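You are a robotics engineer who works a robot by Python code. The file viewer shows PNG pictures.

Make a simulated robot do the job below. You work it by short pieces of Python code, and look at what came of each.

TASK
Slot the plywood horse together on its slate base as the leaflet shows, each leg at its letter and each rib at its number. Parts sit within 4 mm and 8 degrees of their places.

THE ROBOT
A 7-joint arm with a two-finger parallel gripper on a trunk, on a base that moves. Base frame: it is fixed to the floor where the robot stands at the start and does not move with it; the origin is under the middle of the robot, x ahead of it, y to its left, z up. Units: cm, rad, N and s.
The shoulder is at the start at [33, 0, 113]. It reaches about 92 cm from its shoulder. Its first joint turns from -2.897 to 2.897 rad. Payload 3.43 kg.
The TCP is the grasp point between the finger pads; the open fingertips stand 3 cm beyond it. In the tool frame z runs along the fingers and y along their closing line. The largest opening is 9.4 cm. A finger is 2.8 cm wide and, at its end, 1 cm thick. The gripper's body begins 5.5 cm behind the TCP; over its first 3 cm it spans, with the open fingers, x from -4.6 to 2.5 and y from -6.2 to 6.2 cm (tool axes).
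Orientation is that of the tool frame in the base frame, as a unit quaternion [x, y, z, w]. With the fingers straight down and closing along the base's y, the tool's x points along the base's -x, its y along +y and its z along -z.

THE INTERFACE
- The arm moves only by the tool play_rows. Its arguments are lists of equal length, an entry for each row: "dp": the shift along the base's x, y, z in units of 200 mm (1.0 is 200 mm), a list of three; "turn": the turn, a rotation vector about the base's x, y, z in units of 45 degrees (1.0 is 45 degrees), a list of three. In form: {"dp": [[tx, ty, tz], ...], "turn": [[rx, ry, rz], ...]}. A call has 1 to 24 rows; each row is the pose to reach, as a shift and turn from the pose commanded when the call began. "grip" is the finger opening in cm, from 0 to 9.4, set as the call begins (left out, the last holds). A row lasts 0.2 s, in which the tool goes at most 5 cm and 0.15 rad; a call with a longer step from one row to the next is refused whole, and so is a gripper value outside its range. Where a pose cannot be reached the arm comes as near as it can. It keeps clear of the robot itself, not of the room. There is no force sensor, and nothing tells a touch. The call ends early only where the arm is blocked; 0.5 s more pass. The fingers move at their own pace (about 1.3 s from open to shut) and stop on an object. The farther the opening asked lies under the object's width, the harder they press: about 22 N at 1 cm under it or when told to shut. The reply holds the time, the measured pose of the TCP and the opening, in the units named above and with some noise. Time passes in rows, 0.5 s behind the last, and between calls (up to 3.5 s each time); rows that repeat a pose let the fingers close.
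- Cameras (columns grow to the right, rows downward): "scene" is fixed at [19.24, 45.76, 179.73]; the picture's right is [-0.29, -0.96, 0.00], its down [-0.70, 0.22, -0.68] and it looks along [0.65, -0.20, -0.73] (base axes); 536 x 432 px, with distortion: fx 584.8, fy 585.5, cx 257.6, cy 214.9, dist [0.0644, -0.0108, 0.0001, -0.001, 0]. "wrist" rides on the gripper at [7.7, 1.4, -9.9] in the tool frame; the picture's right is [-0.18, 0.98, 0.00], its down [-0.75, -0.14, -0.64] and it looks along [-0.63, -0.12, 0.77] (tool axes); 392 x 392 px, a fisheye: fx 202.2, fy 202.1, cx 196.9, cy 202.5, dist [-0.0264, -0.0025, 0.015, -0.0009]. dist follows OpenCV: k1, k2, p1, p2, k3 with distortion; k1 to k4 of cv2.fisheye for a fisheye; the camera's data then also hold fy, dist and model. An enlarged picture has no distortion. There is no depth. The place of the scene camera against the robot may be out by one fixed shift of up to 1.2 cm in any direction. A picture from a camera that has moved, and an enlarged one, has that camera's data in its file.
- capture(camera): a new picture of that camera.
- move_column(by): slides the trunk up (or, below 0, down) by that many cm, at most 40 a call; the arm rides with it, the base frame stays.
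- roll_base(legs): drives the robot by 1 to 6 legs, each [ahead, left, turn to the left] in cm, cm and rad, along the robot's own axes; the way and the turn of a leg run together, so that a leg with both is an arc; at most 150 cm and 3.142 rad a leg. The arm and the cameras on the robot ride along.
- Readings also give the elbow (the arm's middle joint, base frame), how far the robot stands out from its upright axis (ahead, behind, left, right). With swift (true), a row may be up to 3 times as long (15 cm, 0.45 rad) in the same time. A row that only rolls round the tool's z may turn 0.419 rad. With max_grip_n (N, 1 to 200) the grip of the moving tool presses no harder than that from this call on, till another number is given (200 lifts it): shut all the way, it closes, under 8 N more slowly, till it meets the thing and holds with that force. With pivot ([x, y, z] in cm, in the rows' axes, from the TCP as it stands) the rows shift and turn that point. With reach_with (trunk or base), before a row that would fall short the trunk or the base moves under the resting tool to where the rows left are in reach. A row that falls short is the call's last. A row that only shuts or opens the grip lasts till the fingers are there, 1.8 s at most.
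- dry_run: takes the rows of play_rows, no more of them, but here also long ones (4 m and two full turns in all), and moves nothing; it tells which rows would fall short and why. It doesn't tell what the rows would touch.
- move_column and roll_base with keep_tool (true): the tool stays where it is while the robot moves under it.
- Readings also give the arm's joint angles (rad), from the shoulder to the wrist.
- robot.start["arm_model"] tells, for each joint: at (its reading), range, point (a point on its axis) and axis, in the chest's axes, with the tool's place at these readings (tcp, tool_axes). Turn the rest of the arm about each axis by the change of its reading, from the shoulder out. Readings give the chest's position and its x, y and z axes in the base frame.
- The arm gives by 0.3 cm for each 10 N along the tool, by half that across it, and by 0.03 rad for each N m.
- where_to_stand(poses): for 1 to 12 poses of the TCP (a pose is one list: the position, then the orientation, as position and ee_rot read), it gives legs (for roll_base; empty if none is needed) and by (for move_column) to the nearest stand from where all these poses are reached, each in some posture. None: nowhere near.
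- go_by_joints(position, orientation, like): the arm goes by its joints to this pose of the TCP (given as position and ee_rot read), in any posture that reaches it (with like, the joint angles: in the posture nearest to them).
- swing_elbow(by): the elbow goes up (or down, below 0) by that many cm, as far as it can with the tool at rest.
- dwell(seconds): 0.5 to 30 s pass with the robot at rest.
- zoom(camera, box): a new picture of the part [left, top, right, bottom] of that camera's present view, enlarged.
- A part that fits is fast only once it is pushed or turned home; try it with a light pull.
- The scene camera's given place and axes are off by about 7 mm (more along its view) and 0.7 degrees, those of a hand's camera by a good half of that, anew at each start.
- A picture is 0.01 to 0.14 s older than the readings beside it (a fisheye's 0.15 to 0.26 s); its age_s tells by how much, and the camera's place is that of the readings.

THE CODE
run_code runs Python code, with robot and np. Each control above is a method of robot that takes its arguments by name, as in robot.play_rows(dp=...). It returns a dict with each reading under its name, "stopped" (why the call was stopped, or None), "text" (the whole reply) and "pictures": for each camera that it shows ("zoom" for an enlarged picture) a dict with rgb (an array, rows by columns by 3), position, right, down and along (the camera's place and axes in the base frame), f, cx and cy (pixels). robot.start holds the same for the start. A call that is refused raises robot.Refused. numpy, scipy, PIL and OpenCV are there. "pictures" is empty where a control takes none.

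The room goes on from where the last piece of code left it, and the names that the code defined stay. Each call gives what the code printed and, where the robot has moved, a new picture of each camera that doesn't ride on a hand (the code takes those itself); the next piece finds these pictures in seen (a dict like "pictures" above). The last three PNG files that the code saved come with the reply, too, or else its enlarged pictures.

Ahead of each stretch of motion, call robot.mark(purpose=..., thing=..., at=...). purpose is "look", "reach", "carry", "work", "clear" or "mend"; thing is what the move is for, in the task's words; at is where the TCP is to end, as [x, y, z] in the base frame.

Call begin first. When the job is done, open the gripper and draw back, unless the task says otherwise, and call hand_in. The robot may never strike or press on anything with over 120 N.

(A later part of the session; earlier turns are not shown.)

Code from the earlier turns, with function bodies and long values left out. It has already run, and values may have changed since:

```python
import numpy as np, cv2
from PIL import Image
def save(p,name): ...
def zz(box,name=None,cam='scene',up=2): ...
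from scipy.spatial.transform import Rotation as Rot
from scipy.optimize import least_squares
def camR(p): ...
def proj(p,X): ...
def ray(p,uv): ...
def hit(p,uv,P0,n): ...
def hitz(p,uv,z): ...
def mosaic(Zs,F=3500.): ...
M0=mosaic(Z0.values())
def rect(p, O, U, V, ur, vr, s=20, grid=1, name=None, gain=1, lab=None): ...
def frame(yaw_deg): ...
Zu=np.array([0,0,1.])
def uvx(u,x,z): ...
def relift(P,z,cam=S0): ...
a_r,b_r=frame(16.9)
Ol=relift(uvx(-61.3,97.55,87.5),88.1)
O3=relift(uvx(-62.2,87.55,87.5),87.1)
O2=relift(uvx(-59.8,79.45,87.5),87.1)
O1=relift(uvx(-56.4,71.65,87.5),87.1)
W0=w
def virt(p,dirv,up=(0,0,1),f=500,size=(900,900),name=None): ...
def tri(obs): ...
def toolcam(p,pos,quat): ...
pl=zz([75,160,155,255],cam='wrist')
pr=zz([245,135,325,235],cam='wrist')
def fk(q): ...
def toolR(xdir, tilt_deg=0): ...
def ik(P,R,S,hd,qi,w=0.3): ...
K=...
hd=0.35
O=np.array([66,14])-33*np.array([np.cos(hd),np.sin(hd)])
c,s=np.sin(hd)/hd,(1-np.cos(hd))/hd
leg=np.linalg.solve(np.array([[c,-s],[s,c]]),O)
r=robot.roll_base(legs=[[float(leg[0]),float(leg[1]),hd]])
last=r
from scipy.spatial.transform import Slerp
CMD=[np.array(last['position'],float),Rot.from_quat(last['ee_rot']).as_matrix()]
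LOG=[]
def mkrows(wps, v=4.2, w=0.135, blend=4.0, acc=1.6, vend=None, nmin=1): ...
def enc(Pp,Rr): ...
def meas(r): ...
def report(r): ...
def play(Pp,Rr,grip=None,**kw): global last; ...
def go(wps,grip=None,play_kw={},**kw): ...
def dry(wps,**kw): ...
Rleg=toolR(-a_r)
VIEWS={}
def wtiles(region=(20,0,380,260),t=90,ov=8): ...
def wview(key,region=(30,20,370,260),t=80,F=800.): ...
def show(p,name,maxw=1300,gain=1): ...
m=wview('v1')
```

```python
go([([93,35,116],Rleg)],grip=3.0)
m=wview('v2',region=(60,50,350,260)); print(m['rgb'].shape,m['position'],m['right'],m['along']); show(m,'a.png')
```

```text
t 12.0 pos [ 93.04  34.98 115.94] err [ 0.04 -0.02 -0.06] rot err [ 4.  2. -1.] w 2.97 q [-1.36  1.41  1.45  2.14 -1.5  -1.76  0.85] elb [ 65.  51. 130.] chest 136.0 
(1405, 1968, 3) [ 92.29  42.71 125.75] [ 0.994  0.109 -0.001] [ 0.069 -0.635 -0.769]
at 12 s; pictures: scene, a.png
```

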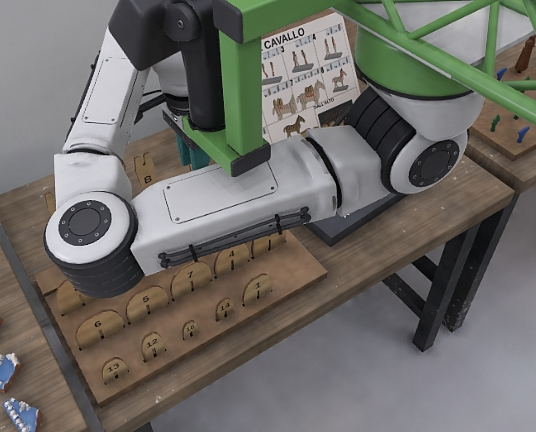

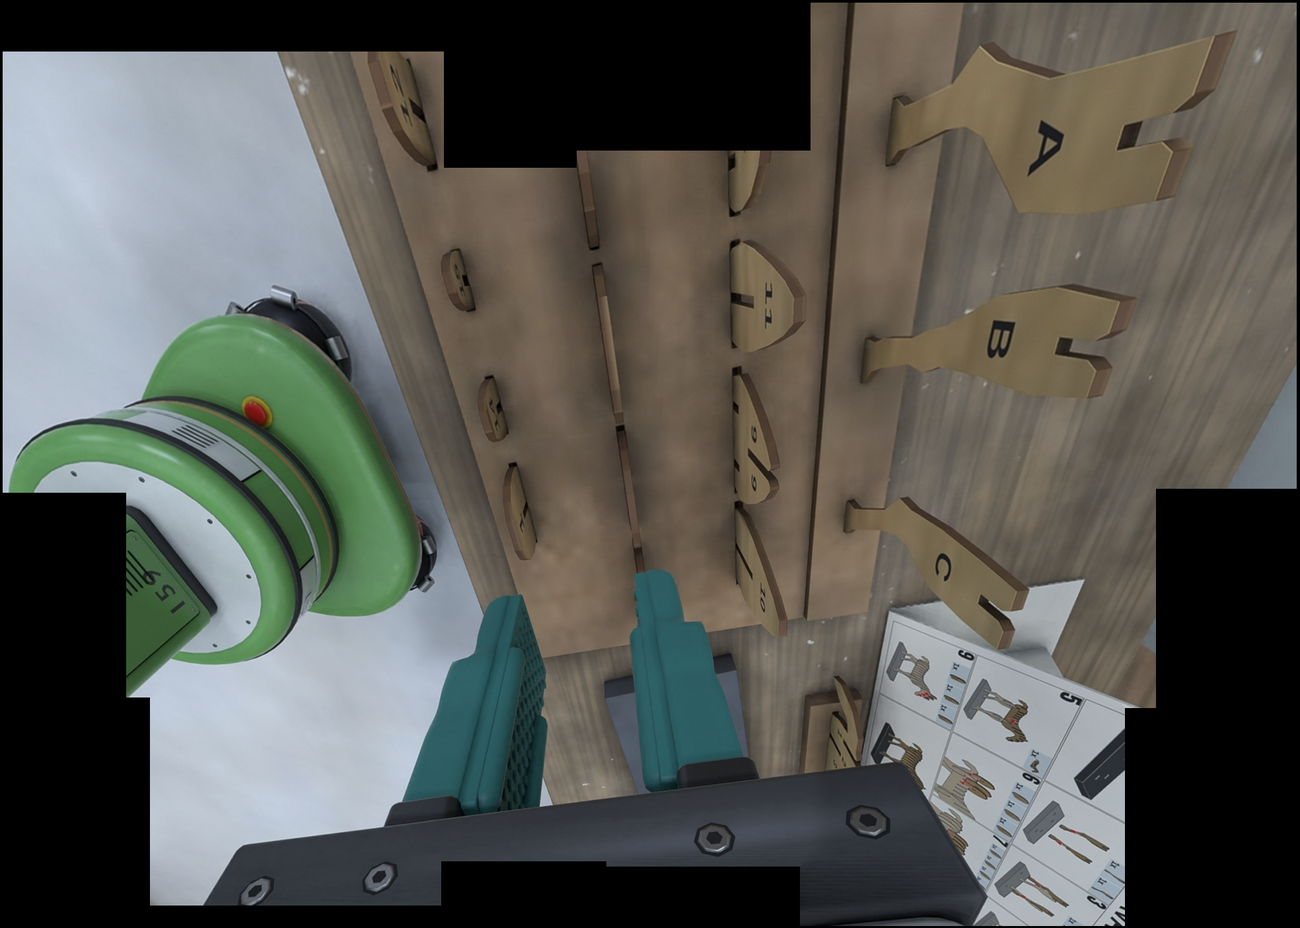

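```python
def mount_of(p,pose):
    P,R=pose; return R.T@(np.asarray(p['position'])-P), camR(p)@R
for p,pose in ((W0,meas(robot.start)),(VIEWS['v1'],VIEWS['v1']['tcp']),(VIEWS['v2'],VIEWS['v2']['tcp'])):
    t,C=mount_of(p,pose); print(t,C.ravel().round(4))
f1=zz([150,160,215,225],cam='wrist'); f2=zz([195,150,260,215],cam='wrist')
def big(p,up=2.5,gain=1.5): return cv2.resize(np.clip(p['rgb']*float(gain),0,255).astype(np.uint8),None,fx=up,fy=up,interpolation=cv2.INTER_CUBIC)
Image.fromarray(np.hstack([big(f1,1.7),big(f2,1.7)])).save('a.png')
Image.fromarray(np.hstack([big(pl,1.7),big(pr,1.7)])).save('b.png')
```

```text
[ 7.71  1.39 -9.92] [-0.186  0.983  0.001 -0.752 -0.142 -0.643 -0.632 -0.12   0.766]
[ 7.686  1.318 -9.943] [-0.187  0.983 -0.001 -0.753 -0.144 -0.642 -0.631 -0.119  0.767]
[ 7.659  1.513 -9.778] [-0.184  0.983 -0.    -0.753 -0.141 -0.642 -0.631 -0.118  0.766]
at 12 s; pictures: a.png, b.png
```

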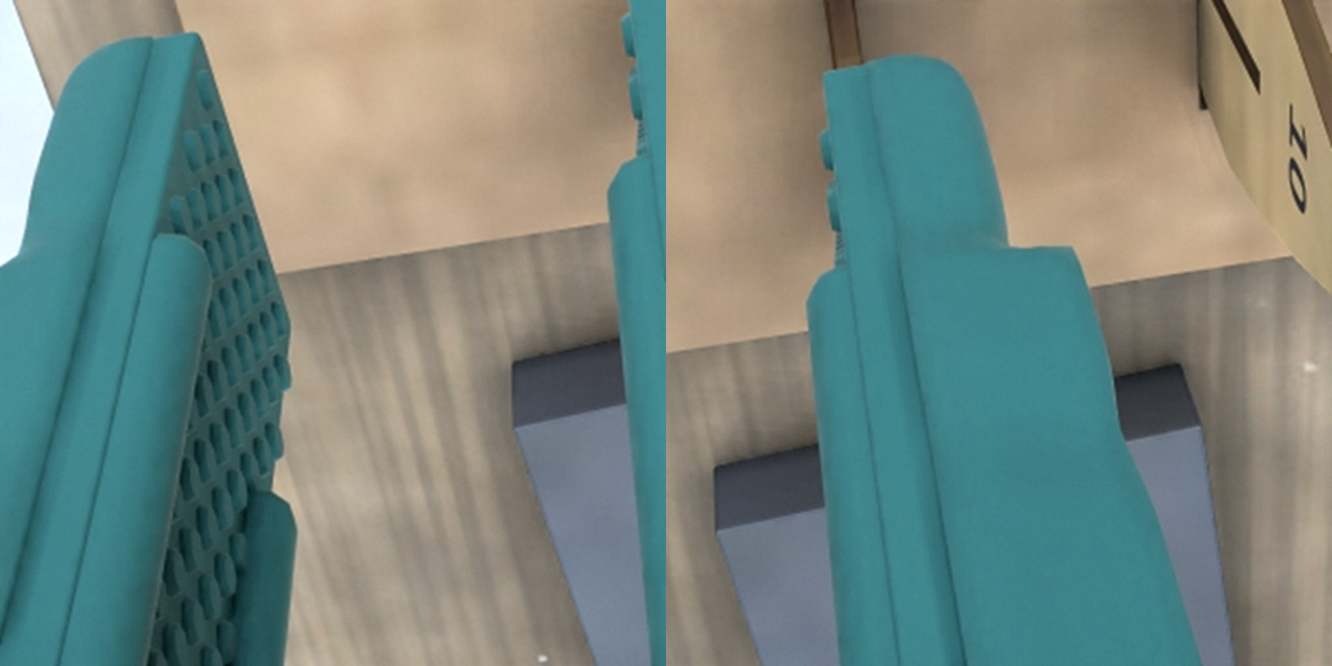

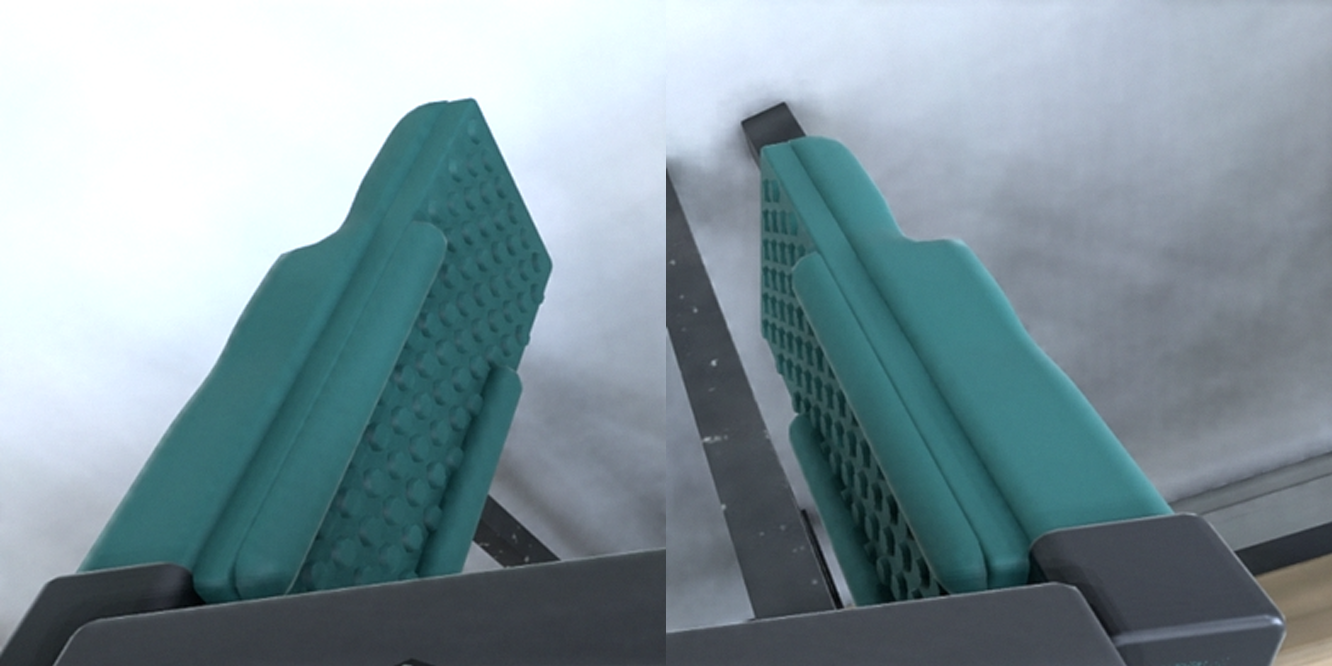

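```python
for p in (VIEWS['v2']['full'],f1,f2,robot.capture(camera='wrist')['pictures']['wrist']): print(p['position'],np.round(p['along'],4).tolist(),p.get('age_s'))
Cn=np.mean([mount_of(p,pose)[1] for p,pose in ((W0,meas(robot.start)),(VIEWS['v1'],VIEWS['v1']['tcp']),(VIEWS['v2'],VIEWS['v2']['tcp']))],0)
U_,_,V_=np.linalg.svd(Cn); Cn=U_@V_; tn=np.array([7.7,1.4,-9.9]); print(Cn.round(4).tolist())
def un(uv,up=1.7,off=0): return (np.array(uv,float)-[off,0]+.5)/up-.5
# fingertip corners of the pads: (picture, pixel, side y, side x, opening)
FO=[(f1,un((196,32)),-1,1,2.97),(f1,un((292,327)),-1,-1,2.97),(f2,un((824,71),off=666),1,1,2.97),
    (pl,un((474,97)),-1,1,9.42),(pl,un((553,265)),-1,-1,9.42),(pr,un((761,146),off=666),1,1,9.42),(pr,un((762,336),off=666),1,-1,9.42)]
def fres(t,C,hw,g,zt=3.0):
    out=[]
    for p,uv,sy,sx,w in FO:
        q=dict(position=t,right=C[0],down=C[1],along=C[2],f=p['f'],cx=p['cx'],cy=p['cy'])
        out.append((proj(q,[sx*hw,sy*(w/2+g),zt])-uv)*1000/p['f'])
    return np.array(out)
def f(x): return np.r_[fres(tn+x[:3],Cn@Rot.from_rotvec(x[3:6]).as_matrix().T,x[6],x[7]).ravel(),x[3:6]/0.005]
s=least_squares(f,np.r_[np.zeros(6),1.3,0.1]); print(s.x,f(s.x))
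```

```text
[ 92.29  42.71 125.75] [0.0686, -0.6352, -0.7692] 0.237
[ 92.29  42.71 125.75] [0.0686, -0.6352, -0.7692] 0.237
[ 92.29  42.71 125.75] [0.0686, -0.6352, -0.7692] 0.237
[ 92.29  42.71 125.75] [0.0686, -0.6352, -0.7692] 0.237
[[-0.1856, 0.9826, -0.0003], [-0.7529, -0.1424, -0.6425], [-0.6314, -0.119, 0.7663]]
[ 0.414  0.487 -0.4    0.005  0.001  0.001  1.421  0.116] [ 0.091 -1.261 -0.562  2.352 -0.339  0.879 -0.528 -1.797  1.033  1.235  0.799  2.072 -0.505 -3.475  0.972  0.135  0.101]
at 12 s; pictures: none, as the robot has not moved
```

```python
def gray(p):
    if 'g' not in p:
        p['g']=cv2.cvtColor(p['rgb'],cv2.COLOR_RGB2GRAY).astype(np.float32); p['g'][p['rgb'].max(2)==0]=np.nan
    return p['g']
def patch(p,X,U,V,hu,hv,s):
    u=np.arange(-int(hu*s),int(hu*s)+1)/s; v=np.arange(-int(hv*s),int(hv*s)+1)/s
    uu,vv=np.meshgrid(u,v); Y=X+uu[...,None]*U+vv[...,None]*V
    if ((X-p['position'])@p['along'])<3: return None
    m=proj(p,Y).astype(np.float32)
    return cv2.remap(gray(p),m[...,0],m[...,1],cv2.INTER_LINEAR,borderValue=float('nan'))
def hp(a,s): 
    a=np.log(a+10); return cv2.GaussianBlur(a,(0,0),1.0)-cv2.GaussianBlur(a,(0,0),0.35*s)
def match(ref,Xr,p,X,U,V,h,rad,s=20):
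    t=patch(ref,Xr,U,V,h[0],h[1],s); b=patch(p,X,U,V,h[0]+rad,h[1]+rad,s)
    if t is None or b is None or np.isnan(t).any() or np.isnan(b).mean()>.3: return None
    b=np.where(np.isnan(b),np.nanmean(b),b).astype(np.float32)
    c=cv2.matchTemplate(hp(b,s),hp(t,s)[2:-2,2:-2],cv2.TM_CCOEFF_NORMED); j,i=np.unravel_index(c.argmax(),c.shape)
    if min(i,j)<1 or i>=c.shape[1]-1 or j>=c.shape[0]-1: return None
    di=.5*(c[j,i-1]-c[j,i+1])/(c[j,i-1]-2*c[j,i]+c[j,i+1]); dj=.5*(c[j-1,i]-c[j+1,i])/(c[j-1,i]-2*c[j,i]+c[j+1,i])
    du=(i+di-(c.shape[1]-1)/2)/s; dv=(j+dj-(c.shape[0]-1)/2)/s
    return proj(p,X+du*U+dv*V),float(c[j,i]),(du,dv)
def wcam(m,t,C,pose=None):
    if pose is None: pose=picpose(m)
    P,R=pose; q=dict(m); q['position']=P+R@t; A=C@R.T; q['right'],q['down'],q['along']=A; gray(m); q['g']=m['g']; return q
def picpose(m):
    A=camR(m); U_,_,V_=np.linalg.svd(A.T@Cn); R=U_@V_; return np.asarray(m['position'])-R@tn,R
TM=tn+s.x[:3]; CM=Cn@Rot.from_rotvec(s.x[3:6]).as_matrix().T
FE={}
def addf(name,X,U,V,h): FE[name]=dict(X=np.array(X,float),U=U,V=V,h=h,uv=proj(M0,X),obs={})
for n,u in dict(D=3.3,A=14.25,B=20.25,C=31.1).items(): addf('leg'+n,Ol+u*a_r+14.5*Zu,a_r,Zu,(1.1,1.2))
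for n,(O_,u,v) in {'8':(O3,4.1,5.9),'2a':(O3,11.75,4.95),'2b':(O3,14.85,4.95),'11':(O3,21.5,9.8),'9a':(O3,28.3,6.7),'9b':(O3,31.4,6.7),'10':(O3,38.6,9.7),'6':(O2,4.2,4.8),'5':(O2,13.4,4.9),'7':(O2,22.6,5.2),'4':(O2,31.7,5.05),'3':(O2,40.6,5.45),'13':(O1,2.1,3.6),'12':(O1,9.3,4.5),'15':(O1,16.6,2.65),'14':(O1,23.8,3.3),'1':(O1,31.1,4.2)}.items(): addf('rib'+n,O_+u*a_r+v*Zu,a_r,Zu,(1.1,1.0))
Xx,Yy=np.eye(3)[:2]
# table marks
ZT=85.5
im=rect(M0,[0,0,ZT],[0,-1,0],[1,0,0],(-85,40),(62,145),s=10,grid=0); g=cv2.cvtColor(im,cv2.COLOR_RGB2GRAY).astype(np.float32)
d=cv2.GaussianBlur(g,(0,0),1.2)-cv2.GaussianBlur(g,(0,0),6); sat=cv2.cvtColor(im,cv2.COLOR_RGB2HSV)[...,1]
mx=(d==cv2.dilate(d,np.ones((15,15))))&(d>9)&(sat<62)&(cv2.GaussianBlur(g,(0,0),8)<135)&(cv2.erode(g,np.ones((21,21)))>62)
vis=im.copy()
for k,(j,i) in enumerate(zip(*np.nonzero(mx))):
    addf('t%d'%k,[145-j/10,85-i/10,ZT],Xx,Yy,(1.3,1.3)); cv2.circle(vis,(int(i),int(j)),8,(255,0,0),1)
Image.fromarray(vis).save('a.png')
for key in('v1','v2'):
    p=wcam(VIEWS[key],TM,CM)
    for n,F in FE.items():
        r=match(M0,F['X'],p,F['X'],F['U'],F['V'],F['h'],3.5)
        if r and r[1]>0.62: print(key,n,F['X'].round(1),round(r[1],2),np.round(r[2],2))
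```

```text
v1 t6 [130.   61.1  85.5] 0.89 [-0.4   2.31]
v1 t7 [127.5  67.5  85.5] 0.84 [0.01 1.71]
v1 t9 [125.7  63.8  85.5] 0.92 [0.18 2.14]
v1 t21 [115.5  21.9  85.5] 0.73 [ 1.8  -2.94]
v1 t25 [114.1  66.7  85.5] 0.93 [1.59 2.14]
v1 t26 [114.1  18.5  85.5] 0.62 [-3.15  0.94]
v1 t30 [112.6  64.5  85.5] 0.86 [1.72 2.43]
v1 t32 [111.2  44.6  85.5] 0.79 [-2.35  3.11]
v1 t33 [110.9  42.5  85.5] 0.67 [2.79 3.04]
v1 t39 [109.7  54.5  85.5] 0.67 [1.74 3.51]
v1 t46 [104.9  66.7  85.5] 0.84 [2.6 2.4]
v1 t69 [86.3 68.2 85.5] 0.9 [2.85 1.92]
v1 t74 [83.7 71.5 85.5] 0.9 [2.24 1.6 ]
v1 t88 [68.3 45.8 85.5] 0.73 [ 0.06 -0.53]
v2 t32 [111.2  44.6  85.5] 0.74 [0.09 0.74]
v2 t70 [ 85.4 -11.6  85.5] 0.67 [-3.4   3.25]
v2 t71 [ 85.  -10.1  85.5] 0.66 [-2.99  1.92]
v2 t72 [84.3 -7.9 85.5] 0.65 [-2.31 -0.37]
v2 t73 [84.  -6.9 85.5] 0.62 [-2.04 -1.25]
v2 t75 [83.4 -5.  85.5] 0.62 [-1.41 -3.27]
v2 t86 [72.  23.8 85.5] 0.64 [-0.8  2.1]
at 12 s; pictures: a.png
```

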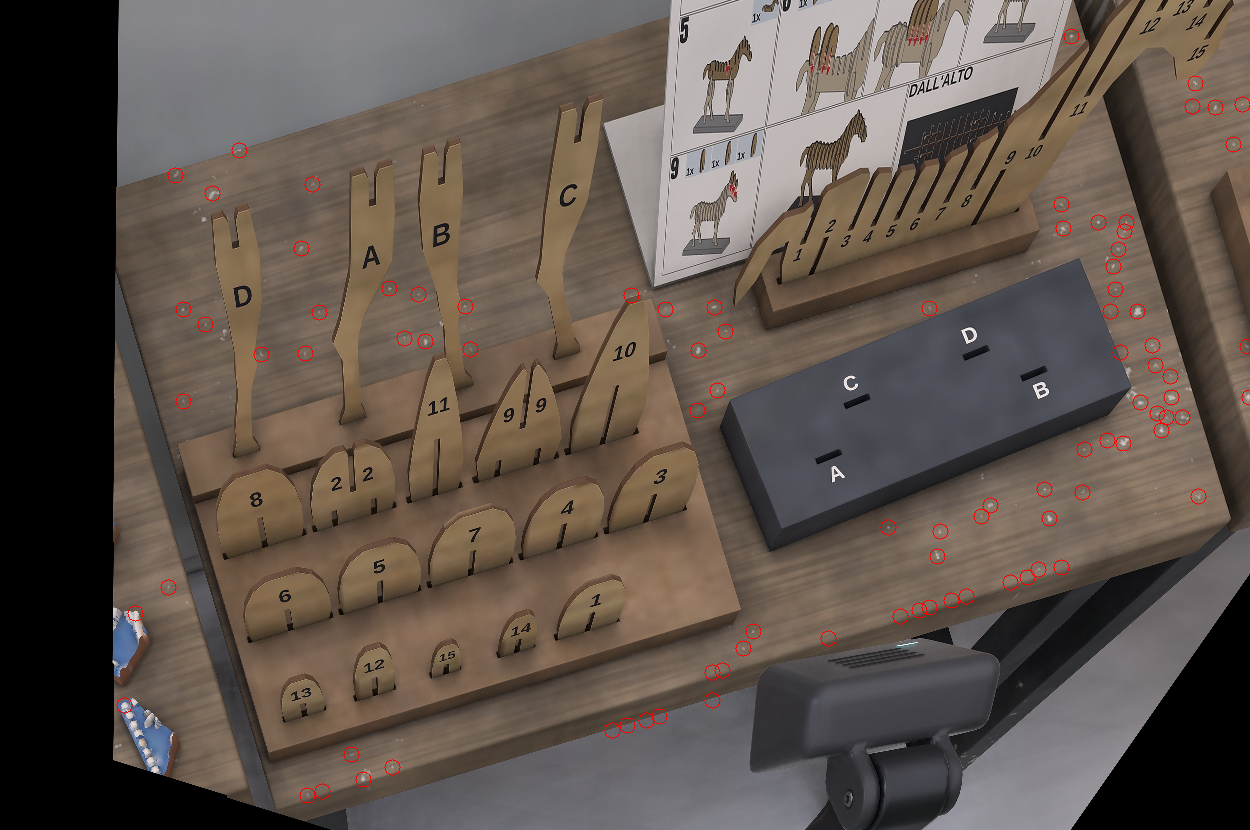

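```python
p=wcam(VIEWS['v1'],TM,CM)
for n in 't6 t7 t9 t25 t30 t46 t69 t74'.split():
    F=FE[n]; r=match(M0,F['X'],p,F['X'],F['U'],F['V'],F['h'],3.5); print(n,tri([(M0,F['uv']),(p,r[0])]))
p2=wcam(VIEWS['v2'],TM,CM)
a=rect(p,Ol,a_r,Zu,(-4,38),(-4,26),s=14,grid=1,lab=2);b=rect(p2,Ol,a_r,Zu,(-4,38),(-4,26),s=14,grid=1,lab=2);c=rect(M0,Ol,a_r,Zu,(-4,38),(-4,26),s=14,grid=1,lab=2)
Image.fromarray(np.vstack([np.hstack([a,b]),np.hstack([c,c*0])])).save('a.png')
```

```text
t6 (array([139.218,  62.437,  77.972]), [0.2529589628311478, 0.2529589628311422])
t7 (array([135.804,  69.24 ,  78.649]), [0.30390572041670727, 0.3039057204166819])
t9 (array([134.842,  65.404,  77.845]), [0.339264515145394, 0.3392645151453916])
t25 (array([124.932,  68.981,  75.441]), [0.4981283152012209, 0.49812831520121525])
t30 (array([123.745,  66.615,  74.927]), [0.47873084060697424, 0.47873084060697996])
t46 (array([117.4  ,  69.507,  72.301]), [0.41200788260761695, 0.4120078826076465])
t69 (array([91.948, 70.292, 77.415]), [0.19551693008488752, 0.1955169300849152])
t74 (array([87.548, 73.433, 79.697]), [0.36813557087217386, 0.36813557087214804])
at 12 s; pictures: a.png
```

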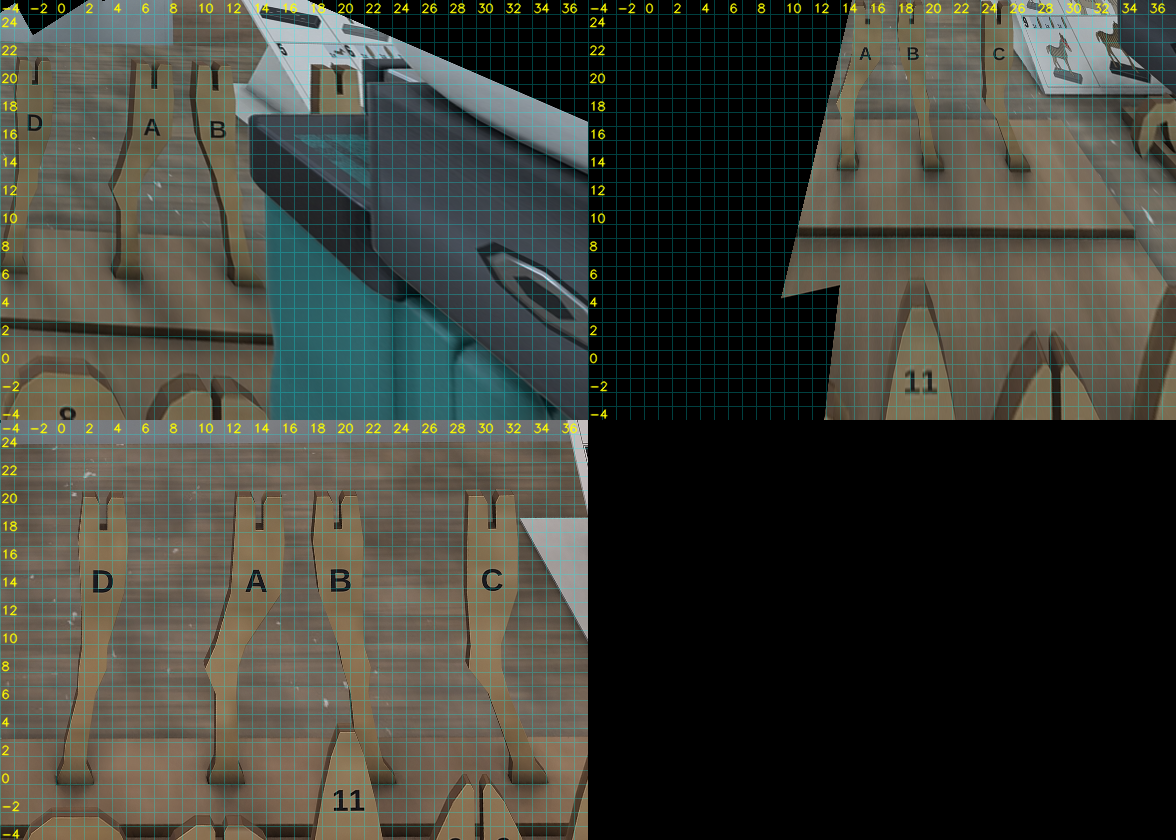

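```python
def rp(cam,px,py,ox=0,oy=0): return proj(cam,Ol+((px-ox)/14-4)*a_r+(26-(py-oy)/14)*Zu)
for n,c1,c2,c3 in (('A',(152,128),(866,53),(256,581)),('B',(218,129),(913,53),(340,581))):
    print(n,tri([(p,rp(p,*c1)),(p2,rp(p2,*c2,588))]),tri([(p,rp(p,*c1)),(p2,rp(p2,*c2,588)),(M0,rp(M0,*c3,0,420))]),FE['leg'+n]['X'])
X,_=tri([(p,rp(p,152,128)),(p2,rp(p2,866,53,588)),(M0,rp(M0,256,581,0,420))])
o=M0['position']; KS=np.linalg.norm(X-o)/np.linalg.norm(FE['legA']['X']-o); print(KS,o[2]-(o[2]-85.5)*KS)
for F in FE.values(): F['X']=o+(F['X']-o)*KS; F['Xs']=F['X'].copy()
for key in('v1','v2'):
    pp=wcam(VIEWS[key],TM,CM)
    for n,F in FE.items():
        r=match(M0,F['Xs'],pp,F['X'],F['U'],F['V'],F['h'],2.5)
        if r and r[1]>0.66: print(key,n,F['X'].round(1),round(r[1],2),np.round(r[2],2))
```

```text
A (array([109.876,  48.505,  95.448]), [0.23355875914808988, 0.23355875914808755]) (array([110.097,  48.184,  94.828]), [0.1272125807202462, 0.6168527688191944, 0.6441946746067951]) [101.183  47.564 102.6  ]
B (array([111.526,  42.274,  95.709]), [0.3028839440239604, 0.3028839440239696]) (array([111.94 ,  41.811,  94.891]), [0.2022475941917251, 0.6848939317283924, 0.6129277232024197]) [102.927  41.823 102.6  ]
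1.1050924481580968 75.59713861006254
v1 legD [106.3  59.3  94.5] 0.97 [-0.85  1.54]
v1 legA [109.8  47.8  94.5] 0.97 [-0.81  1.05]
v1 legB [111.7  41.4  94.5] 0.96 [-0.63  0.76]
v1 rib2a [98.8 51.6 82.8] 0.93 [-1.37  2.11]
v1 rib2b [99.8 48.3 82.8] 0.92 [-1.31  1.83]
v1 t6 [141.6  62.7  75.6] 0.91 [ 1.13 -0.51]
v1 t7 [138.9  69.8  75.6] 0.88 [ 1.34 -0.41]
v1 t9 [136.9  65.7  75.6] 0.98 [ 1.26 -0.35]
v1 t18 [126.4  46.1  75.6] 0.9 [ 0.63 -0.21]
v1 t22 [124.4  37.7  75.6] 0.75 [ 0.3  -0.23]
v1 t25 [124.1  68.9  75.6] 0.97 [1.42 0.06]
v1 t29 [123.7  53.9  75.6] 0.69 [ 1.46 -2.23]
v1 t30 [122.4  66.5  75.6] 0.95 [1.33 0.09]
v1 t33 [120.5  42.2  75.6] 0.95 [ 0.48 -0.08]
v1 t39 [119.2  55.4  75.6] 0.78 [0.94 0.07]
v1 t40 [119.1  60.3  75.6] 0.67 [1.12 0.15]
v1 t46 [113.9  68.9  75.6] 0.94 [1.42 0.37]
v1 t69 [93.3 70.6 75.6] 0.87 [-0.9  -0.03]
v1 t74 [90.5 74.2 75.6] 0.89 [-1.99  0.03]
v1 t81 [80.9 10.4 75.6] 0.9 [0.94 1.93]
v1 t83 [79.1 16.3 75.6] 0.86 [1.2  1.95]
v1 t84 [78.6 17.7 75.6] 0.83 [1.65 0.45]
v1 t85 [78.1 19.8 75.6] 0.77 [ 2.25 -1.53]
v1 t87 [74.9 50.3 75.6] 0.87 [0.42 1.36]
v2 legA [109.8  47.8  94.5] 0.97 [-0.9   1.82]
v2 legB [111.7  41.4  94.5] 0.95 [-1.17  1.79]
v2 legC [115.2  29.9  94.5] 0.96 [-1.6   1.72]
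v2 t15 [130.8  55.9  75.6] 0.97 [0.82 1.41]
v2 t18 [126.4  46.1  75.6] 0.92 [0.74 1.3 ]
v2 t22 [124.4  37.7  75.6] 0.79 [0.66 1.21]
v2 t23 [124.3  10.2  75.6] 0.96 [0.55 0.87]
v2 t26 [124.1  15.6  75.6] 0.78 [0.69 0.54]
v2 t31 [121.6   9.   75.6] 0.93 [0.5  0.84]
v2 t32 [120.9  44.5  75.6] 0.93 [0.68 1.26]
v2 t33 [120.5  42.2  75.6] 0.83 [0.56 1.3 ]
v2 t37 [119.5  12.   75.6] 0.98 [0.48 0.88]
v2 t39 [119.2  55.4  75.6] 0.82 [0.72 1.37]
v2 t43 [115.1   9.9  75.6] 0.95 [0.44 0.8 ]
v2 t48 [112.9  12.1  75.6] 0.86 [0.51 0.56]
v2 t62 [100.   -9.   75.6] 0.93 [0.13 0.41]
v2 t63 [ 99.5 -14.8  75.6] 0.94 [0.07 0.34]
v2 t64 [ 96.8 -14.4  75.6] 0.96 [0.02 0.31]
v2 t83 [79.1 16.3 75.6] 0.89 [2.4  0.75]
v2 t84 [78.6 17.7 75.6] 0.86 [2.45 0.59]
at 12 s; pictures: none, as the robot has not moved
```

```python
from scipy.sparse import lil_matrix
for n in 't29 t40 t81 t83 t84 t85 t69 t74 t70 t71 t72 t73 t75 t21 t26 t87'.split(): FE.pop(n,None)
ZT=75.6; SC=dict(M0); gray(M0); SC['g']=M0['g']; VP={}
def vpose0(m):
    P1,R1=picpose(m); P2,R2=m['tcp']; return (P1+P2)/2,Rot.from_rotvec(.5*Rot.from_matrix(R2@R1.T).as_rotvec()).as_matrix()@R1
def vcam(key): return wcam(VIEWS[key],TM,CM,VP.get(key) or vpose0(VIEWS[key]))
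def rematch(keys,rad,thr=.78,verbose=False):
    for key in keys:
        pp=vcam(key); k=0
        for n,F in FE.items():
            F['obs'].pop(key,None)
            if F.get('gone') is not None and VIEWS[key].get('t',0)>=F['gone']: continue
            nrm=np.cross(F['U'],F['V']); d=ray(pp,proj(pp,F['X']))
            if abs(d@nrm)<0.2 or (d@nrm)*(ray(SC,F['uv'])@nrm)<0: continue
            Xs=hit(SC,F['uv'],F['X'],nrm)
            r=match(SC,Xs,pp,F['X'],F['U'],F['V'],F['h'],rad)
            if r and r[1]>thr:
                F['obs'][key]=r[0]; k+=1
                if verbose: print(key,n,round(r[1],2),np.round(r[2],2))
        print(key,k,'matches')
def BA(verbose=True,sp=.06,sr=.002):
    global TM,CM,ZT,SC,HW
    keys=[k for k in VIEWS if any(k in F['obs'] for F in FE.values())]; names=[n for n,F in FE.items() if F['obs']]
    P0={k:vpose0(VIEWS[k]) for k in keys}; nk=len(keys)
    uvS=np.array([FE[n]['uv'] for n in names]); ist=np.array([n[0]=='t' for n in names])
    OB={k:(np.array([i for i,n in enumerate(names) if k in FE[n]['obs']]),np.array([FE[n]['obs'][k] for n in names if k in FE[n]['obs']])) for k in keys}
    def unpack(x):
        t=tn+x[:3]; C=Cn@Rot.from_rotvec(x[3:6]).as_matrix().T
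        sc=dict(position=M0['position']+x[8:11],f=M0['f'],cx=M0['cx'],cy=M0['cy']); A=camR(M0)@Rot.from_rotvec(x[11:14]).as_matrix().T; sc['right'],sc['down'],sc['along']=A
        vp={k:(P0[k][0]+x[15+6*i:18+6*i],Rot.from_rotvec(x[18+6*i:21+6*i]).as_matrix()@P0[k][1]) for i,k in enumerate(keys)}
        D=ray(sc,uvS); zz_=np.where(ist,x[14],x[15+6*nk:]); X=sc['position']+D*((zz_-sc['position'][2])/D[:,2])[:,None]
        return t,C,sc,vp,X
    def f(x,parts=False):
        t,C,sc,vp,X=unpack(x); out=[]; per={}
        for k in keys:
            P,R=vp[k]; m=VIEWS[k]; A=C@R.T; q=dict(position=P+R@t,right=A[0],down=A[1],along=A[2],f=m['f'],cx=m['cx'],cy=m['cy'])
            i,uv=OB[k]; d=ray(q,uv); e=X[i]-q['position']; e=e-(e*d).sum(1)[:,None]*d
            per[k]=e; e=e/0.025; nr=np.linalg.norm(e,axis=1,keepdims=True)+1e-9; out.append((e*np.sqrt(np.log1p((nr/1.5)**2))*1.5/nr).ravel())
        out+= [fres(t,C,x[6],x[7]).ravel()/2.0,x[:3]/.5,x[3:6]/.007,x[8:11]/1.0,x[11:14]/.012,(x[15:15+6*nk].reshape(-1,6)/([sp]*3+[sr]*3)).ravel(),1e-3*(x[15+6*nk:]-z0)]
        return per if parts else np.concatenate(out)
    z0=np.array([FE[n]['X'][2] for n in names])
    x0=np.r_[TM-tn,Rot.from_matrix((Cn.T@CM).T).as_rotvec(),1.4,.1,SC['position']-M0['position'],Rot.from_matrix((np.linalg.inv(camR(M0))@camR(SC)).T).as_rotvec(),ZT,np.concatenate([np.r_[VP[k][0]-P0[k][0],Rot.from_matrix(VP[k][1]@P0[k][1].T).as_rotvec()] if k in VP else np.zeros(6) for k in keys]),z0]
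    s=least_squares(f,x0,x_scale='jac',max_nfev=150); x=s.x
    TM,CM,sc,vp,X=unpack(x); SC.update(sc); VP.update(vp); ZT=x[14]; HW=x[6]
    for n,Xi in zip(names,X): FE[n]['X']=Xi
    sh=np.median([(Xi-SC['position'])@SC['along']/((FE[n]['Xs']-M0['position'])@M0['along']) for n,Xi in zip(names,X)])
    for n,F in FE.items():
        if n[0]=='t': F['X']=hitz(SC,F['uv'],ZT)
        elif not F['obs']: F['X']=hitz(SC,F['uv'],F['Xs'][2]-75.6+ZT)
    sd=np.sqrt(np.diag(np.linalg.pinv(s.jac.T@s.jac)))
    if verbose:
        print('mount',x[:3],x[3:6]*1000,'sd',sd[:3],sd[3:6]*1000,'hw,g',x[6:8]); print('scene',x[8:11],x[11:14]*1000,'sd',sd[8:11],'ZT',ZT,sd[14])
        per=f(x,True)
        for i,k in enumerate(keys): e=np.linalg.norm(per[k],axis=1); print(k,len(e),'med %.3f max %.3f'%(np.median(e),e.max()),x[15+6*i:18+6*i],(x[18+6*i:21+6*i]*1000).round(1))
        print('fingers',fres(TM,CM,x[6],x[7]).ravel().round(1))
rematch(['v1','v2'],2.5); BA(); rematch(['v1','v2'],.7,.75); BA()
```

```text
v1 14 matches
v2 18 matches
mount [ 0.49   0.267 -0.345] [-6.246 -5.248 -6.818] sd [0.072 0.043 0.098] [2.15  2.915 2.518] hw,g [1.423 0.103]
scene [ 0.962  1.65  -0.049] [ 1.169 -5.182 -7.125] sd [0.286 0.272 0.257] ZT 77.15815744808727 0.23566417708420892
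v1 14 med 0.033 max 0.104 [0.012 0.013 0.055] [-2.4  0.4 11.4]
v2 18 med 0.024 max 2.993 [-0.015 -0.019 -0.054] [  2.1  -1.1 -10.1]
fingers [ 1.5 -1.7 -0.2  2.3  0.4  0.9 -1.3 -2.2 -0.1  1.5  1.3  2.5 -1.7 -3.5]
v1 16 matches
v2 20 matches
mount [ 0.456  0.288 -0.365] [-5.527 -2.814 -5.518] sd [0.07  0.041 0.097] [2.047 2.58  2.48 ] hw,g [1.421 0.104]
scene [0.735 1.2   0.099] [ 5.188 -4.95  -6.742] sd [0.263 0.255 0.242] ZT 76.96863733236579 0.2230370286057378
v1 16 med 0.028 max 0.128 [0.006 0.006 0.039] [-2.  -0.2 12.1]
v2 20 med 0.021 max 0.276 [-0.009 -0.01  -0.04 ] [  1.9  -0.5 -11.3]
fingers [ 1.3 -1.6 -0.3  2.4  0.3  0.8 -1.1 -1.9  0.   1.7  1.1  2.3 -1.5 -3.7]
at 12 s; pictures: none, as the robot has not moved
```

```python
def shift(m1,m2):
    s=cv2.SIFT_create(); k1,d1=s.detectAndCompute(cv2.cvtColor(m1['rgb'],cv2.COLOR_RGB2GRAY),None); k2,d2=s.detectAndCompute(cv2.cvtColor(m2['rgb'],cv2.COLOR_RGB2GRAY),None)
    mm=[a for a,b in cv2.BFMatcher().knnMatch(d1,d2,k=2) if a.distance<.6*b.distance]
    d=np.array([np.subtract(k2[a.trainIdx].pt,k1[a.queryIdx].pt)-[m2['cx']-m1['cx'],m2['cy']-m1['cy']] for a in mm]); return len(d),np.percentile(d,[10,50,90],axis=0).T
m=wview('v2b',region=(60,50,350,260)); print(shift(VIEWS['v2'],m))
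last=robot.dwell(seconds=0.5); report(last)
m=wview('v2c',region=(60,50,350,260)); print(shift(VIEWS['v2'],m),m['position'],m['along'],m['full']['age_s']); print(picpose(m)[0],picpose(VIEWS['v2'])[0])
```

```text
(1568, array([[-0.088,  0.001,  0.099],
       [-0.101,  0.001,  0.104]]))
t 12.5 pos [ 93.06  35.   115.9 ] err [ 0.06  0.   -0.1 ] rot err [ 4.  2. -1.] w 2.97 q [-1.36  1.41  1.45  2.14 -1.5  -1.76  0.86] elb [ 65.  51. 130.] chest 136.0 
(1050, array([[-0.983, -0.154,  0.201],
       [-3.758, -2.375, -0.009]])) [ 92.3   42.73 125.71] [ 0.069 -0.635 -0.769] 0.249
[ 93.185  34.999 115.775] [ 93.174  34.98  115.814]
at 13 s; pictures: scene, 161_zoom.png, 162_zoom.png, 163_zoom.png
```

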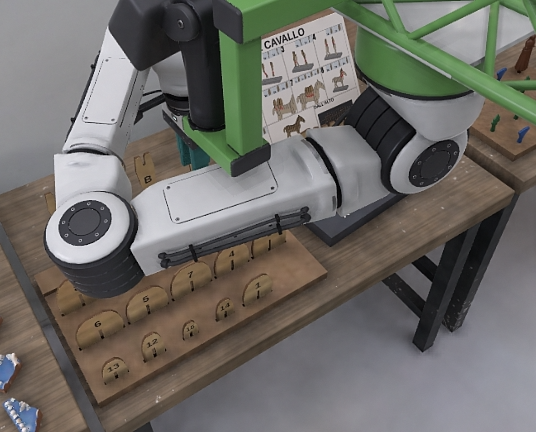

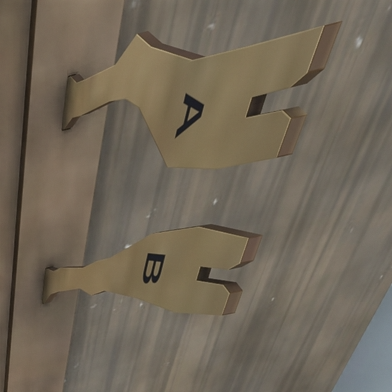

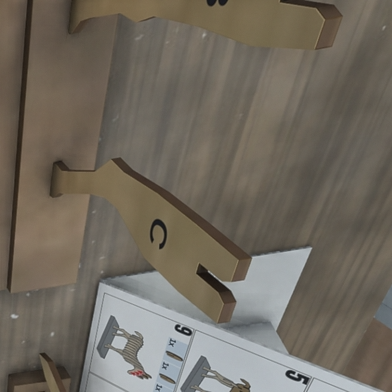

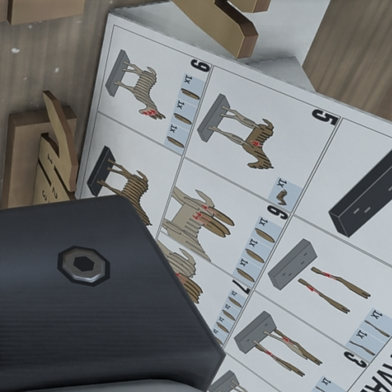

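```python
for k in('v2','v2b'):
    VIEWS.pop(k); VP.pop(k,None)
    for F in FE.values(): F['obs'].pop(k,None)
rematch(['v2c'],.7,.75)
import inspect
VIEWS['v1']['loose']=4
def BA(verbose=True,sp=.08,sr=.002):
    global TM,CM,ZT,SC,HW
    keys=[k for k in VIEWS if sum(k in F['obs'] for F in FE.values())>=4]; names=[n for n,F in FE.items() if any(k in F['obs'] for k in keys)]
    P0={k:vpose0(VIEWS[k]) for k in keys}; nk=len(keys); lo=np.array([VIEWS[k].get('loose',1) for k in keys])[:,None]
    uvS=np.array([FE[n]['uv'] for n in names]); ist=np.array([n[0]=='t' for n in names]); nt=np.nonzero(~ist)[0]
    OB={k:(np.array([i for i,n in enumerate(names) if k in FE[n]['obs']]),np.array([FE[n]['obs'][k] for n in names if k in FE[n]['obs']])) for k in keys}
    def unpack(x):
        t=tn+x[:3]; C=Cn@Rot.from_rotvec(x[3:6]).as_matrix().T
        sc=dict(position=M0['position']+x[8:11],f=M0['f'],cx=M0['cx'],cy=M0['cy']); A=camR(M0)@Rot.from_rotvec(x[11:14]).as_matrix().T; sc['right'],sc['down'],sc['along']=A
        vp={k:(P0[k][0]+x[15+6*i:18+6*i],Rot.from_rotvec(x[18+6*i:21+6*i]).as_matrix()@P0[k][1]) for i,k in enumerate(keys)}
        D=ray(sc,uvS); zz_=np.full(len(names),x[14]); zz_[nt]=x[15+6*nk:]; X=sc['position']+D*((zz_-sc['position'][2])/D[:,2])[:,None]
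        return t,C,sc,vp,X
    def f(x,parts=False):
        t,C,sc,vp,X=unpack(x); out=[]; per={}
        for k in keys:
            P,R=vp[k]; m=VIEWS[k]; A=C@R.T; q=dict(position=P+R@t,right=A[0],down=A[1],along=A[2],f=m['f'],cx=m['cx'],cy=m['cy'])
            i,uv=OB[k]; d=ray(q,uv); e=X[i]-q['position']; e=e-(e*d).sum(1)[:,None]*d
            per[k]=e; e=e/0.02; nr=np.linalg.norm(e,axis=1,keepdims=True)+1e-9; out.append((e*np.sqrt(np.log1p((nr/1.5)**2))*1.5/nr).ravel())
        out+= [fres(t,C,x[6],x[7]).ravel()/2.0,x[:3]/.5,x[3:6]/.007,x[8:11]/1.0,x[11:14]/.012,(x[15:15+6*nk].reshape(-1,6)/([sp]*3+[sr]*3)/lo).ravel(),1e-3*(x[15+6*nk:]-z0)]
        return per if parts else np.concatenate(out)
    z0=np.array([FE[n]['X'][2] for n in names])[nt]
    x0=np.r_[TM-tn,Rot.from_matrix((Cn.T@CM).T).as_rotvec(),1.4,.1,SC['position']-M0['position'],Rot.from_matrix((np.linalg.inv(camR(M0))@camR(SC)).T).as_rotvec(),ZT,np.concatenate([np.r_[VP[k][0]-P0[k][0],Rot.from_matrix(VP[k][1]@P0[k][1].T).as_rotvec()] if k in VP else np.zeros(6) for k in keys]),z0]
    s=least_squares(f,x0,x_scale='jac',max_nfev=100); x=s.x
    TM,CM,sc,vp,X=unpack(x); SC.update(sc); VP.update(vp); ZT=x[14]; HW=x[6]
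    for n,Xi in zip(names,X): FE[n]['X']=Xi
    for n,F in FE.items():
        if n[0]=='t': F['X']=hitz(SC,F['uv'],ZT)
        elif n not in names: F['X']=hitz(SC,F['uv'],F['Xs'][2]-75.6+ZT)
    sd=np.sqrt(np.diag(np.linalg.pinv(s.jac.T@s.jac)))
    if verbose:
        print('mount',x[:3],x[3:6]*1000,'sd',sd[:3],sd[3:6]*1000,'hw,g',x[6:8]); print('scene',x[8:11],x[11:14]*1000,'sd',sd[8:11],'ZT',ZT,sd[14])
        per=f(x,True)
        for i,k in enumerate(keys): e=np.linalg.norm(per[k],axis=1); print(k,len(e),'med %.3f max %.3f'%(np.median(e),e.max()),x[15+6*i:18+6*i],(x[18+6*i:21+6*i]*1000).round(1))
        print('fingers',fres(TM,CM,x[6],x[7]).ravel().round(1))
BA()
for n in FE:
    if n[0]!='t': print(n,FE[n]['X'],list(FE[n]['obs']))
def old(P,z=None):
    P=np.asarray(P,float); return hitz(SC,proj(M0,P),ZT+(P[2]-85.5)*1.09)
K2={}
for k,(P,R) in K.items():
    P=np.array(P,float); Pg=old([P[0],P[1],88]); Pg[2]=ZT+(P[2]-85.5)*1.09; K2[k]=(Pg,R)
for S,hd in (([76,12,131],.35),([78,12,128],.35)):
    S=np.array(S,float); q=np.array(last['joint angles']); print(S)
    for k,(P,R) in K2.items():
        q,e,el=ik(P,R,S,hd,q); print(k.ljust(8),P.round(0),q.round(2),round(e,2),el.round(0))
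```

```text
v2c 20 matches
mount [ 0.35   0.371 -0.426] [-2.491  4.709 -0.742] sd [0.068 0.047 0.098] [2.267 2.465 2.82 ] hw,g [1.415 0.108]
scene [ 0.393 -0.056  0.482] [13.449 -2.21   1.901] sd [0.577 0.271 0.453] ZT 76.41385255096591 0.41991840273133413
v1 16 med 0.008 max 0.043 [-0.488 -0.399  0.198] [ 3.3 -3.1 30.5]
v2c 20 med 0.011 max 0.391 [ 0.028  0.025 -0.015] [ 0.4 -0.6 -2.7]
fingers [ 0.8 -1.1 -0.3  2.6 -0.2  0.6 -0.7 -1.   0.5  2.2  0.6  1.3 -0.7 -4.5]
legD [106.92   60.6    95.274] ['v1']
legA [110.304  49.012  95.275] ['v1', 'v2c']
legB [112.192  42.679  95.24 ] ['v1', 'v2c']
legC [115.559  31.249  95.214] ['v2c']
rib8 [96.881 61.035 84.821] ['v1']
rib2a [99.288 52.967 83.749] ['v1']
rib2b [100.25   49.695  83.753] ['v1']
rib11 [102.334  42.613  89.065] ['v2c']
rib9a [104.447  35.505  85.655] ['v2c']
rib9b [105.472  32.237  85.583] []
rib10 [107.67   24.639  88.907] ['v2c']
rib6 [87.985 58.276 83.484] []
rib5 [90.867 48.552 83.594] []
rib7 [93.74  38.849 83.926] []
rib4 [96.577 29.284 83.76 ] []
rib3 [99.34  19.944 84.202] []
rib13 [78.637 56.719 82.157] []
rib12 [80.899 49.099 83.152] []
rib15 [83.199 41.43  81.108] []
rib14 [85.452 33.844 81.826] []
rib1 [87.73  26.165 82.821] []
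[ 76.  12. 131.]
legC     [116.  32. 102.] [-1.01  1.49  1.73  1.77 -1.46 -1.43  0.85] 0.0 [ 87.  47. 127.]
legD     [107.  61. 102.] [-1.31  1.45  1.63  1.2  -1.48 -1.47  1.73] 0.0 [ 76.  49. 126.]
legDup   [107.  61. 125.] [-1.3   1.79  1.49  1.15 -1.74 -1.73  1.76] 0.0 [ 77.  48. 139.]
slotC    [111.   0. 102.] [-0.34  1.51  1.77  2.04 -1.42 -1.42 -0.18] 0.0 [107.  33. 128.]
slotB    [113. -17. 102.] [ 0.15  1.48  1.71  1.68 -1.47 -1.44 -0.31] 0.0 [113.  16. 127.]
rib2     [100.  52.  88.] [-1.53  1.21  1.79  1.52 -1.21 -1.34  1.56] 0.0 [ 69.  46. 117.]
on9      [115. -17. 111.] [ 0.13  1.62  1.61  1.65 -1.62 -1.52 -1.81] 0.0 [113.  16. 133.]
spine    [129.  -8.  86.] [ 0.09  1.12  1.57  1.03 -1.18 -1.35  0.45] 0.0 [109.  17. 115.]
spineup  [113. -11. 118.] [-0.04  1.73  1.5   1.82 -1.74 -1.6  -0.25] 0.0 [111.  22. 137.]
rib1     [87. 30. 87.] [-2.07  1.19  2.2   2.04 -1.38 -1.21  1.57] 0.0 [ 53.  37. 115.]
rib13    [78. 60. 85.] [-1.84  1.13  1.74  0.97 -1.57 -1.52  2.46] 0.0 [ 60.  41. 115.]
rib8     [96. 65. 88.] [-1.31  1.14  1.48  0.54 -1.57 -1.58  2.42] 0.01 [ 77.  46. 116.]
on1      [104.   0. 106.] [-0.11  1.69  1.79  2.44 -1.18 -1.66 -2.38] 0.01 [111.  25. 135.]
on11     [114. -23. 131.] [ 0.39  1.99  1.45  1.51 -1.57 -1.87 -1.9 ] 0.0 [109.   7. 147.]
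on15     [118. -32. 113.] [ 0.66  1.7   1.68  1.21 -1.31 -1.65 -1.88] 0.0 [110.  -3. 135.]
[ 78.  12. 128.]
legC     [116.  32. 102.] [-1.06  1.54  1.7   1.85 -1.51 -1.46  0.83] 0.0 [ 87.  48. 127.]
legD     [107.  61. 102.] [-1.37  1.5   1.63  1.27 -1.52 -1.49  1.72] 0.0 [ 76.  49. 125.]
legDup   [107.  61. 125.] [-1.34  1.84  1.46  1.16 -1.77 -1.77  1.77] 0.0 [ 77.  48. 138.]
slotC    [111.   0. 102.] [-0.35  1.56  1.73  2.12 -1.48 -1.44 -0.24] 0.0 [109.  33. 127.]
slotB    [113. -17. 102.] [ 0.15  1.54  1.69  1.75 -1.52 -1.46 -0.37] 0.0 [115.  16. 126.]
rib2     [100.  52.  88.] [-1.59  1.28  1.81  1.6  -1.27 -1.35  1.54] 0.0 [ 69.  46. 117.]
on9      [115. -17. 111.] [ 0.13  1.67  1.58  1.71 -1.67 -1.55 -1.87] 0.0 [115.  16. 132.]
spine    [129.  -8.  86.] [ 0.04  1.19  1.64  1.19 -1.24 -1.37  0.35] 0.0 [112.  19. 114.]
spineup  [113. -11. 118.] [-0.04  1.77  1.44  1.86 -1.8  -1.64 -0.3 ] 0.0 [113.  22. 136.]
rib1     [87. 30. 87.] [-2.12  1.27  2.18  2.12 -1.43 -1.22  1.58] 0.0 [ 53.  36. 115.]
rib13    [78. 60. 85.] [-1.89  1.19  1.78  1.05 -1.62 -1.55  2.44] 0.0 [ 60.  41. 114.]
rib8     [96. 65. 88.] [-1.41  1.2   1.57  0.69 -1.64 -1.59  2.36] 0.0 [ 75.  47. 115.]
on1      [104.   0. 106.] [-0.09  1.75  1.71  2.49 -1.29 -1.68 -2.45] 0.01 [113.  24. 134.]
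on11     [114. -23. 131.] [ 0.4   2.04  1.41  1.51 -1.62 -1.92 -1.92] 0.0 [111.   7. 145.]
on15     [118. -32. 113.] [ 0.66  1.75  1.67  1.26 -1.37 -1.69 -1.92] 0.0 [112.  -3. 134.]
at 13 s; pictures: none, as the robot has not moved
```

```python
robot.mark(purpose='reach',thing='leg C',at=[115.8,31.3,102])
last=robot.roll_base(legs=[[9.2,-1.0,0]]); print(last['stopped'],last['position'],last['robot x, y, heading'])
last=robot.move_column(by=-6); print(last['text'])
CMD[0],CMD[1]=meas(last)
def settle(Pp,Rr,n=1): return np.vstack([Pp]+[Pp[-1:]]*n),np.concatenate([Rr]+[Rr[-1:]]*n)
def go(wps,grip=None,play_kw={},hold=0,**kw):
    Pp,Rr=mkrows(wps,**kw)
    if hold: Pp,Rr=settle(Pp,Rr,hold)
    return play(Pp,Rr,grip,**play_kw)
m=wview('v3',region=(60,40,350,260)); show(m,'a.png')
```

```text
None [101.78, 37.18, 115.78] [43.68, 5.25, 0.345]
time: 15.7
position: [101.85, 37.19, 109.83]
ee_rot: [0.596, 0.803, 0.0, -0.002]
width: 2.97
joint angles: [-1.347, 1.351, 1.412, 2.142, -1.466, -1.824, 0.862]
elbow: [73.68, 52.26, 122.7]
trunk travel left (down, up): [-49.6, 11.4]
robot x, y, heading: [43.68, 5.26, 0.345]
stands out: [75.6, 45.0, 42.6, 29.7]
chest position: [74.63, 16.06, 130.12]
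chest axes: [[0.9401, 0.3409, -0.0002], [-0.3409, 0.9401, -0.0001], [0.0001, 0.0002, 1.0]]
at 16 s; pictures: scene, a.png
```

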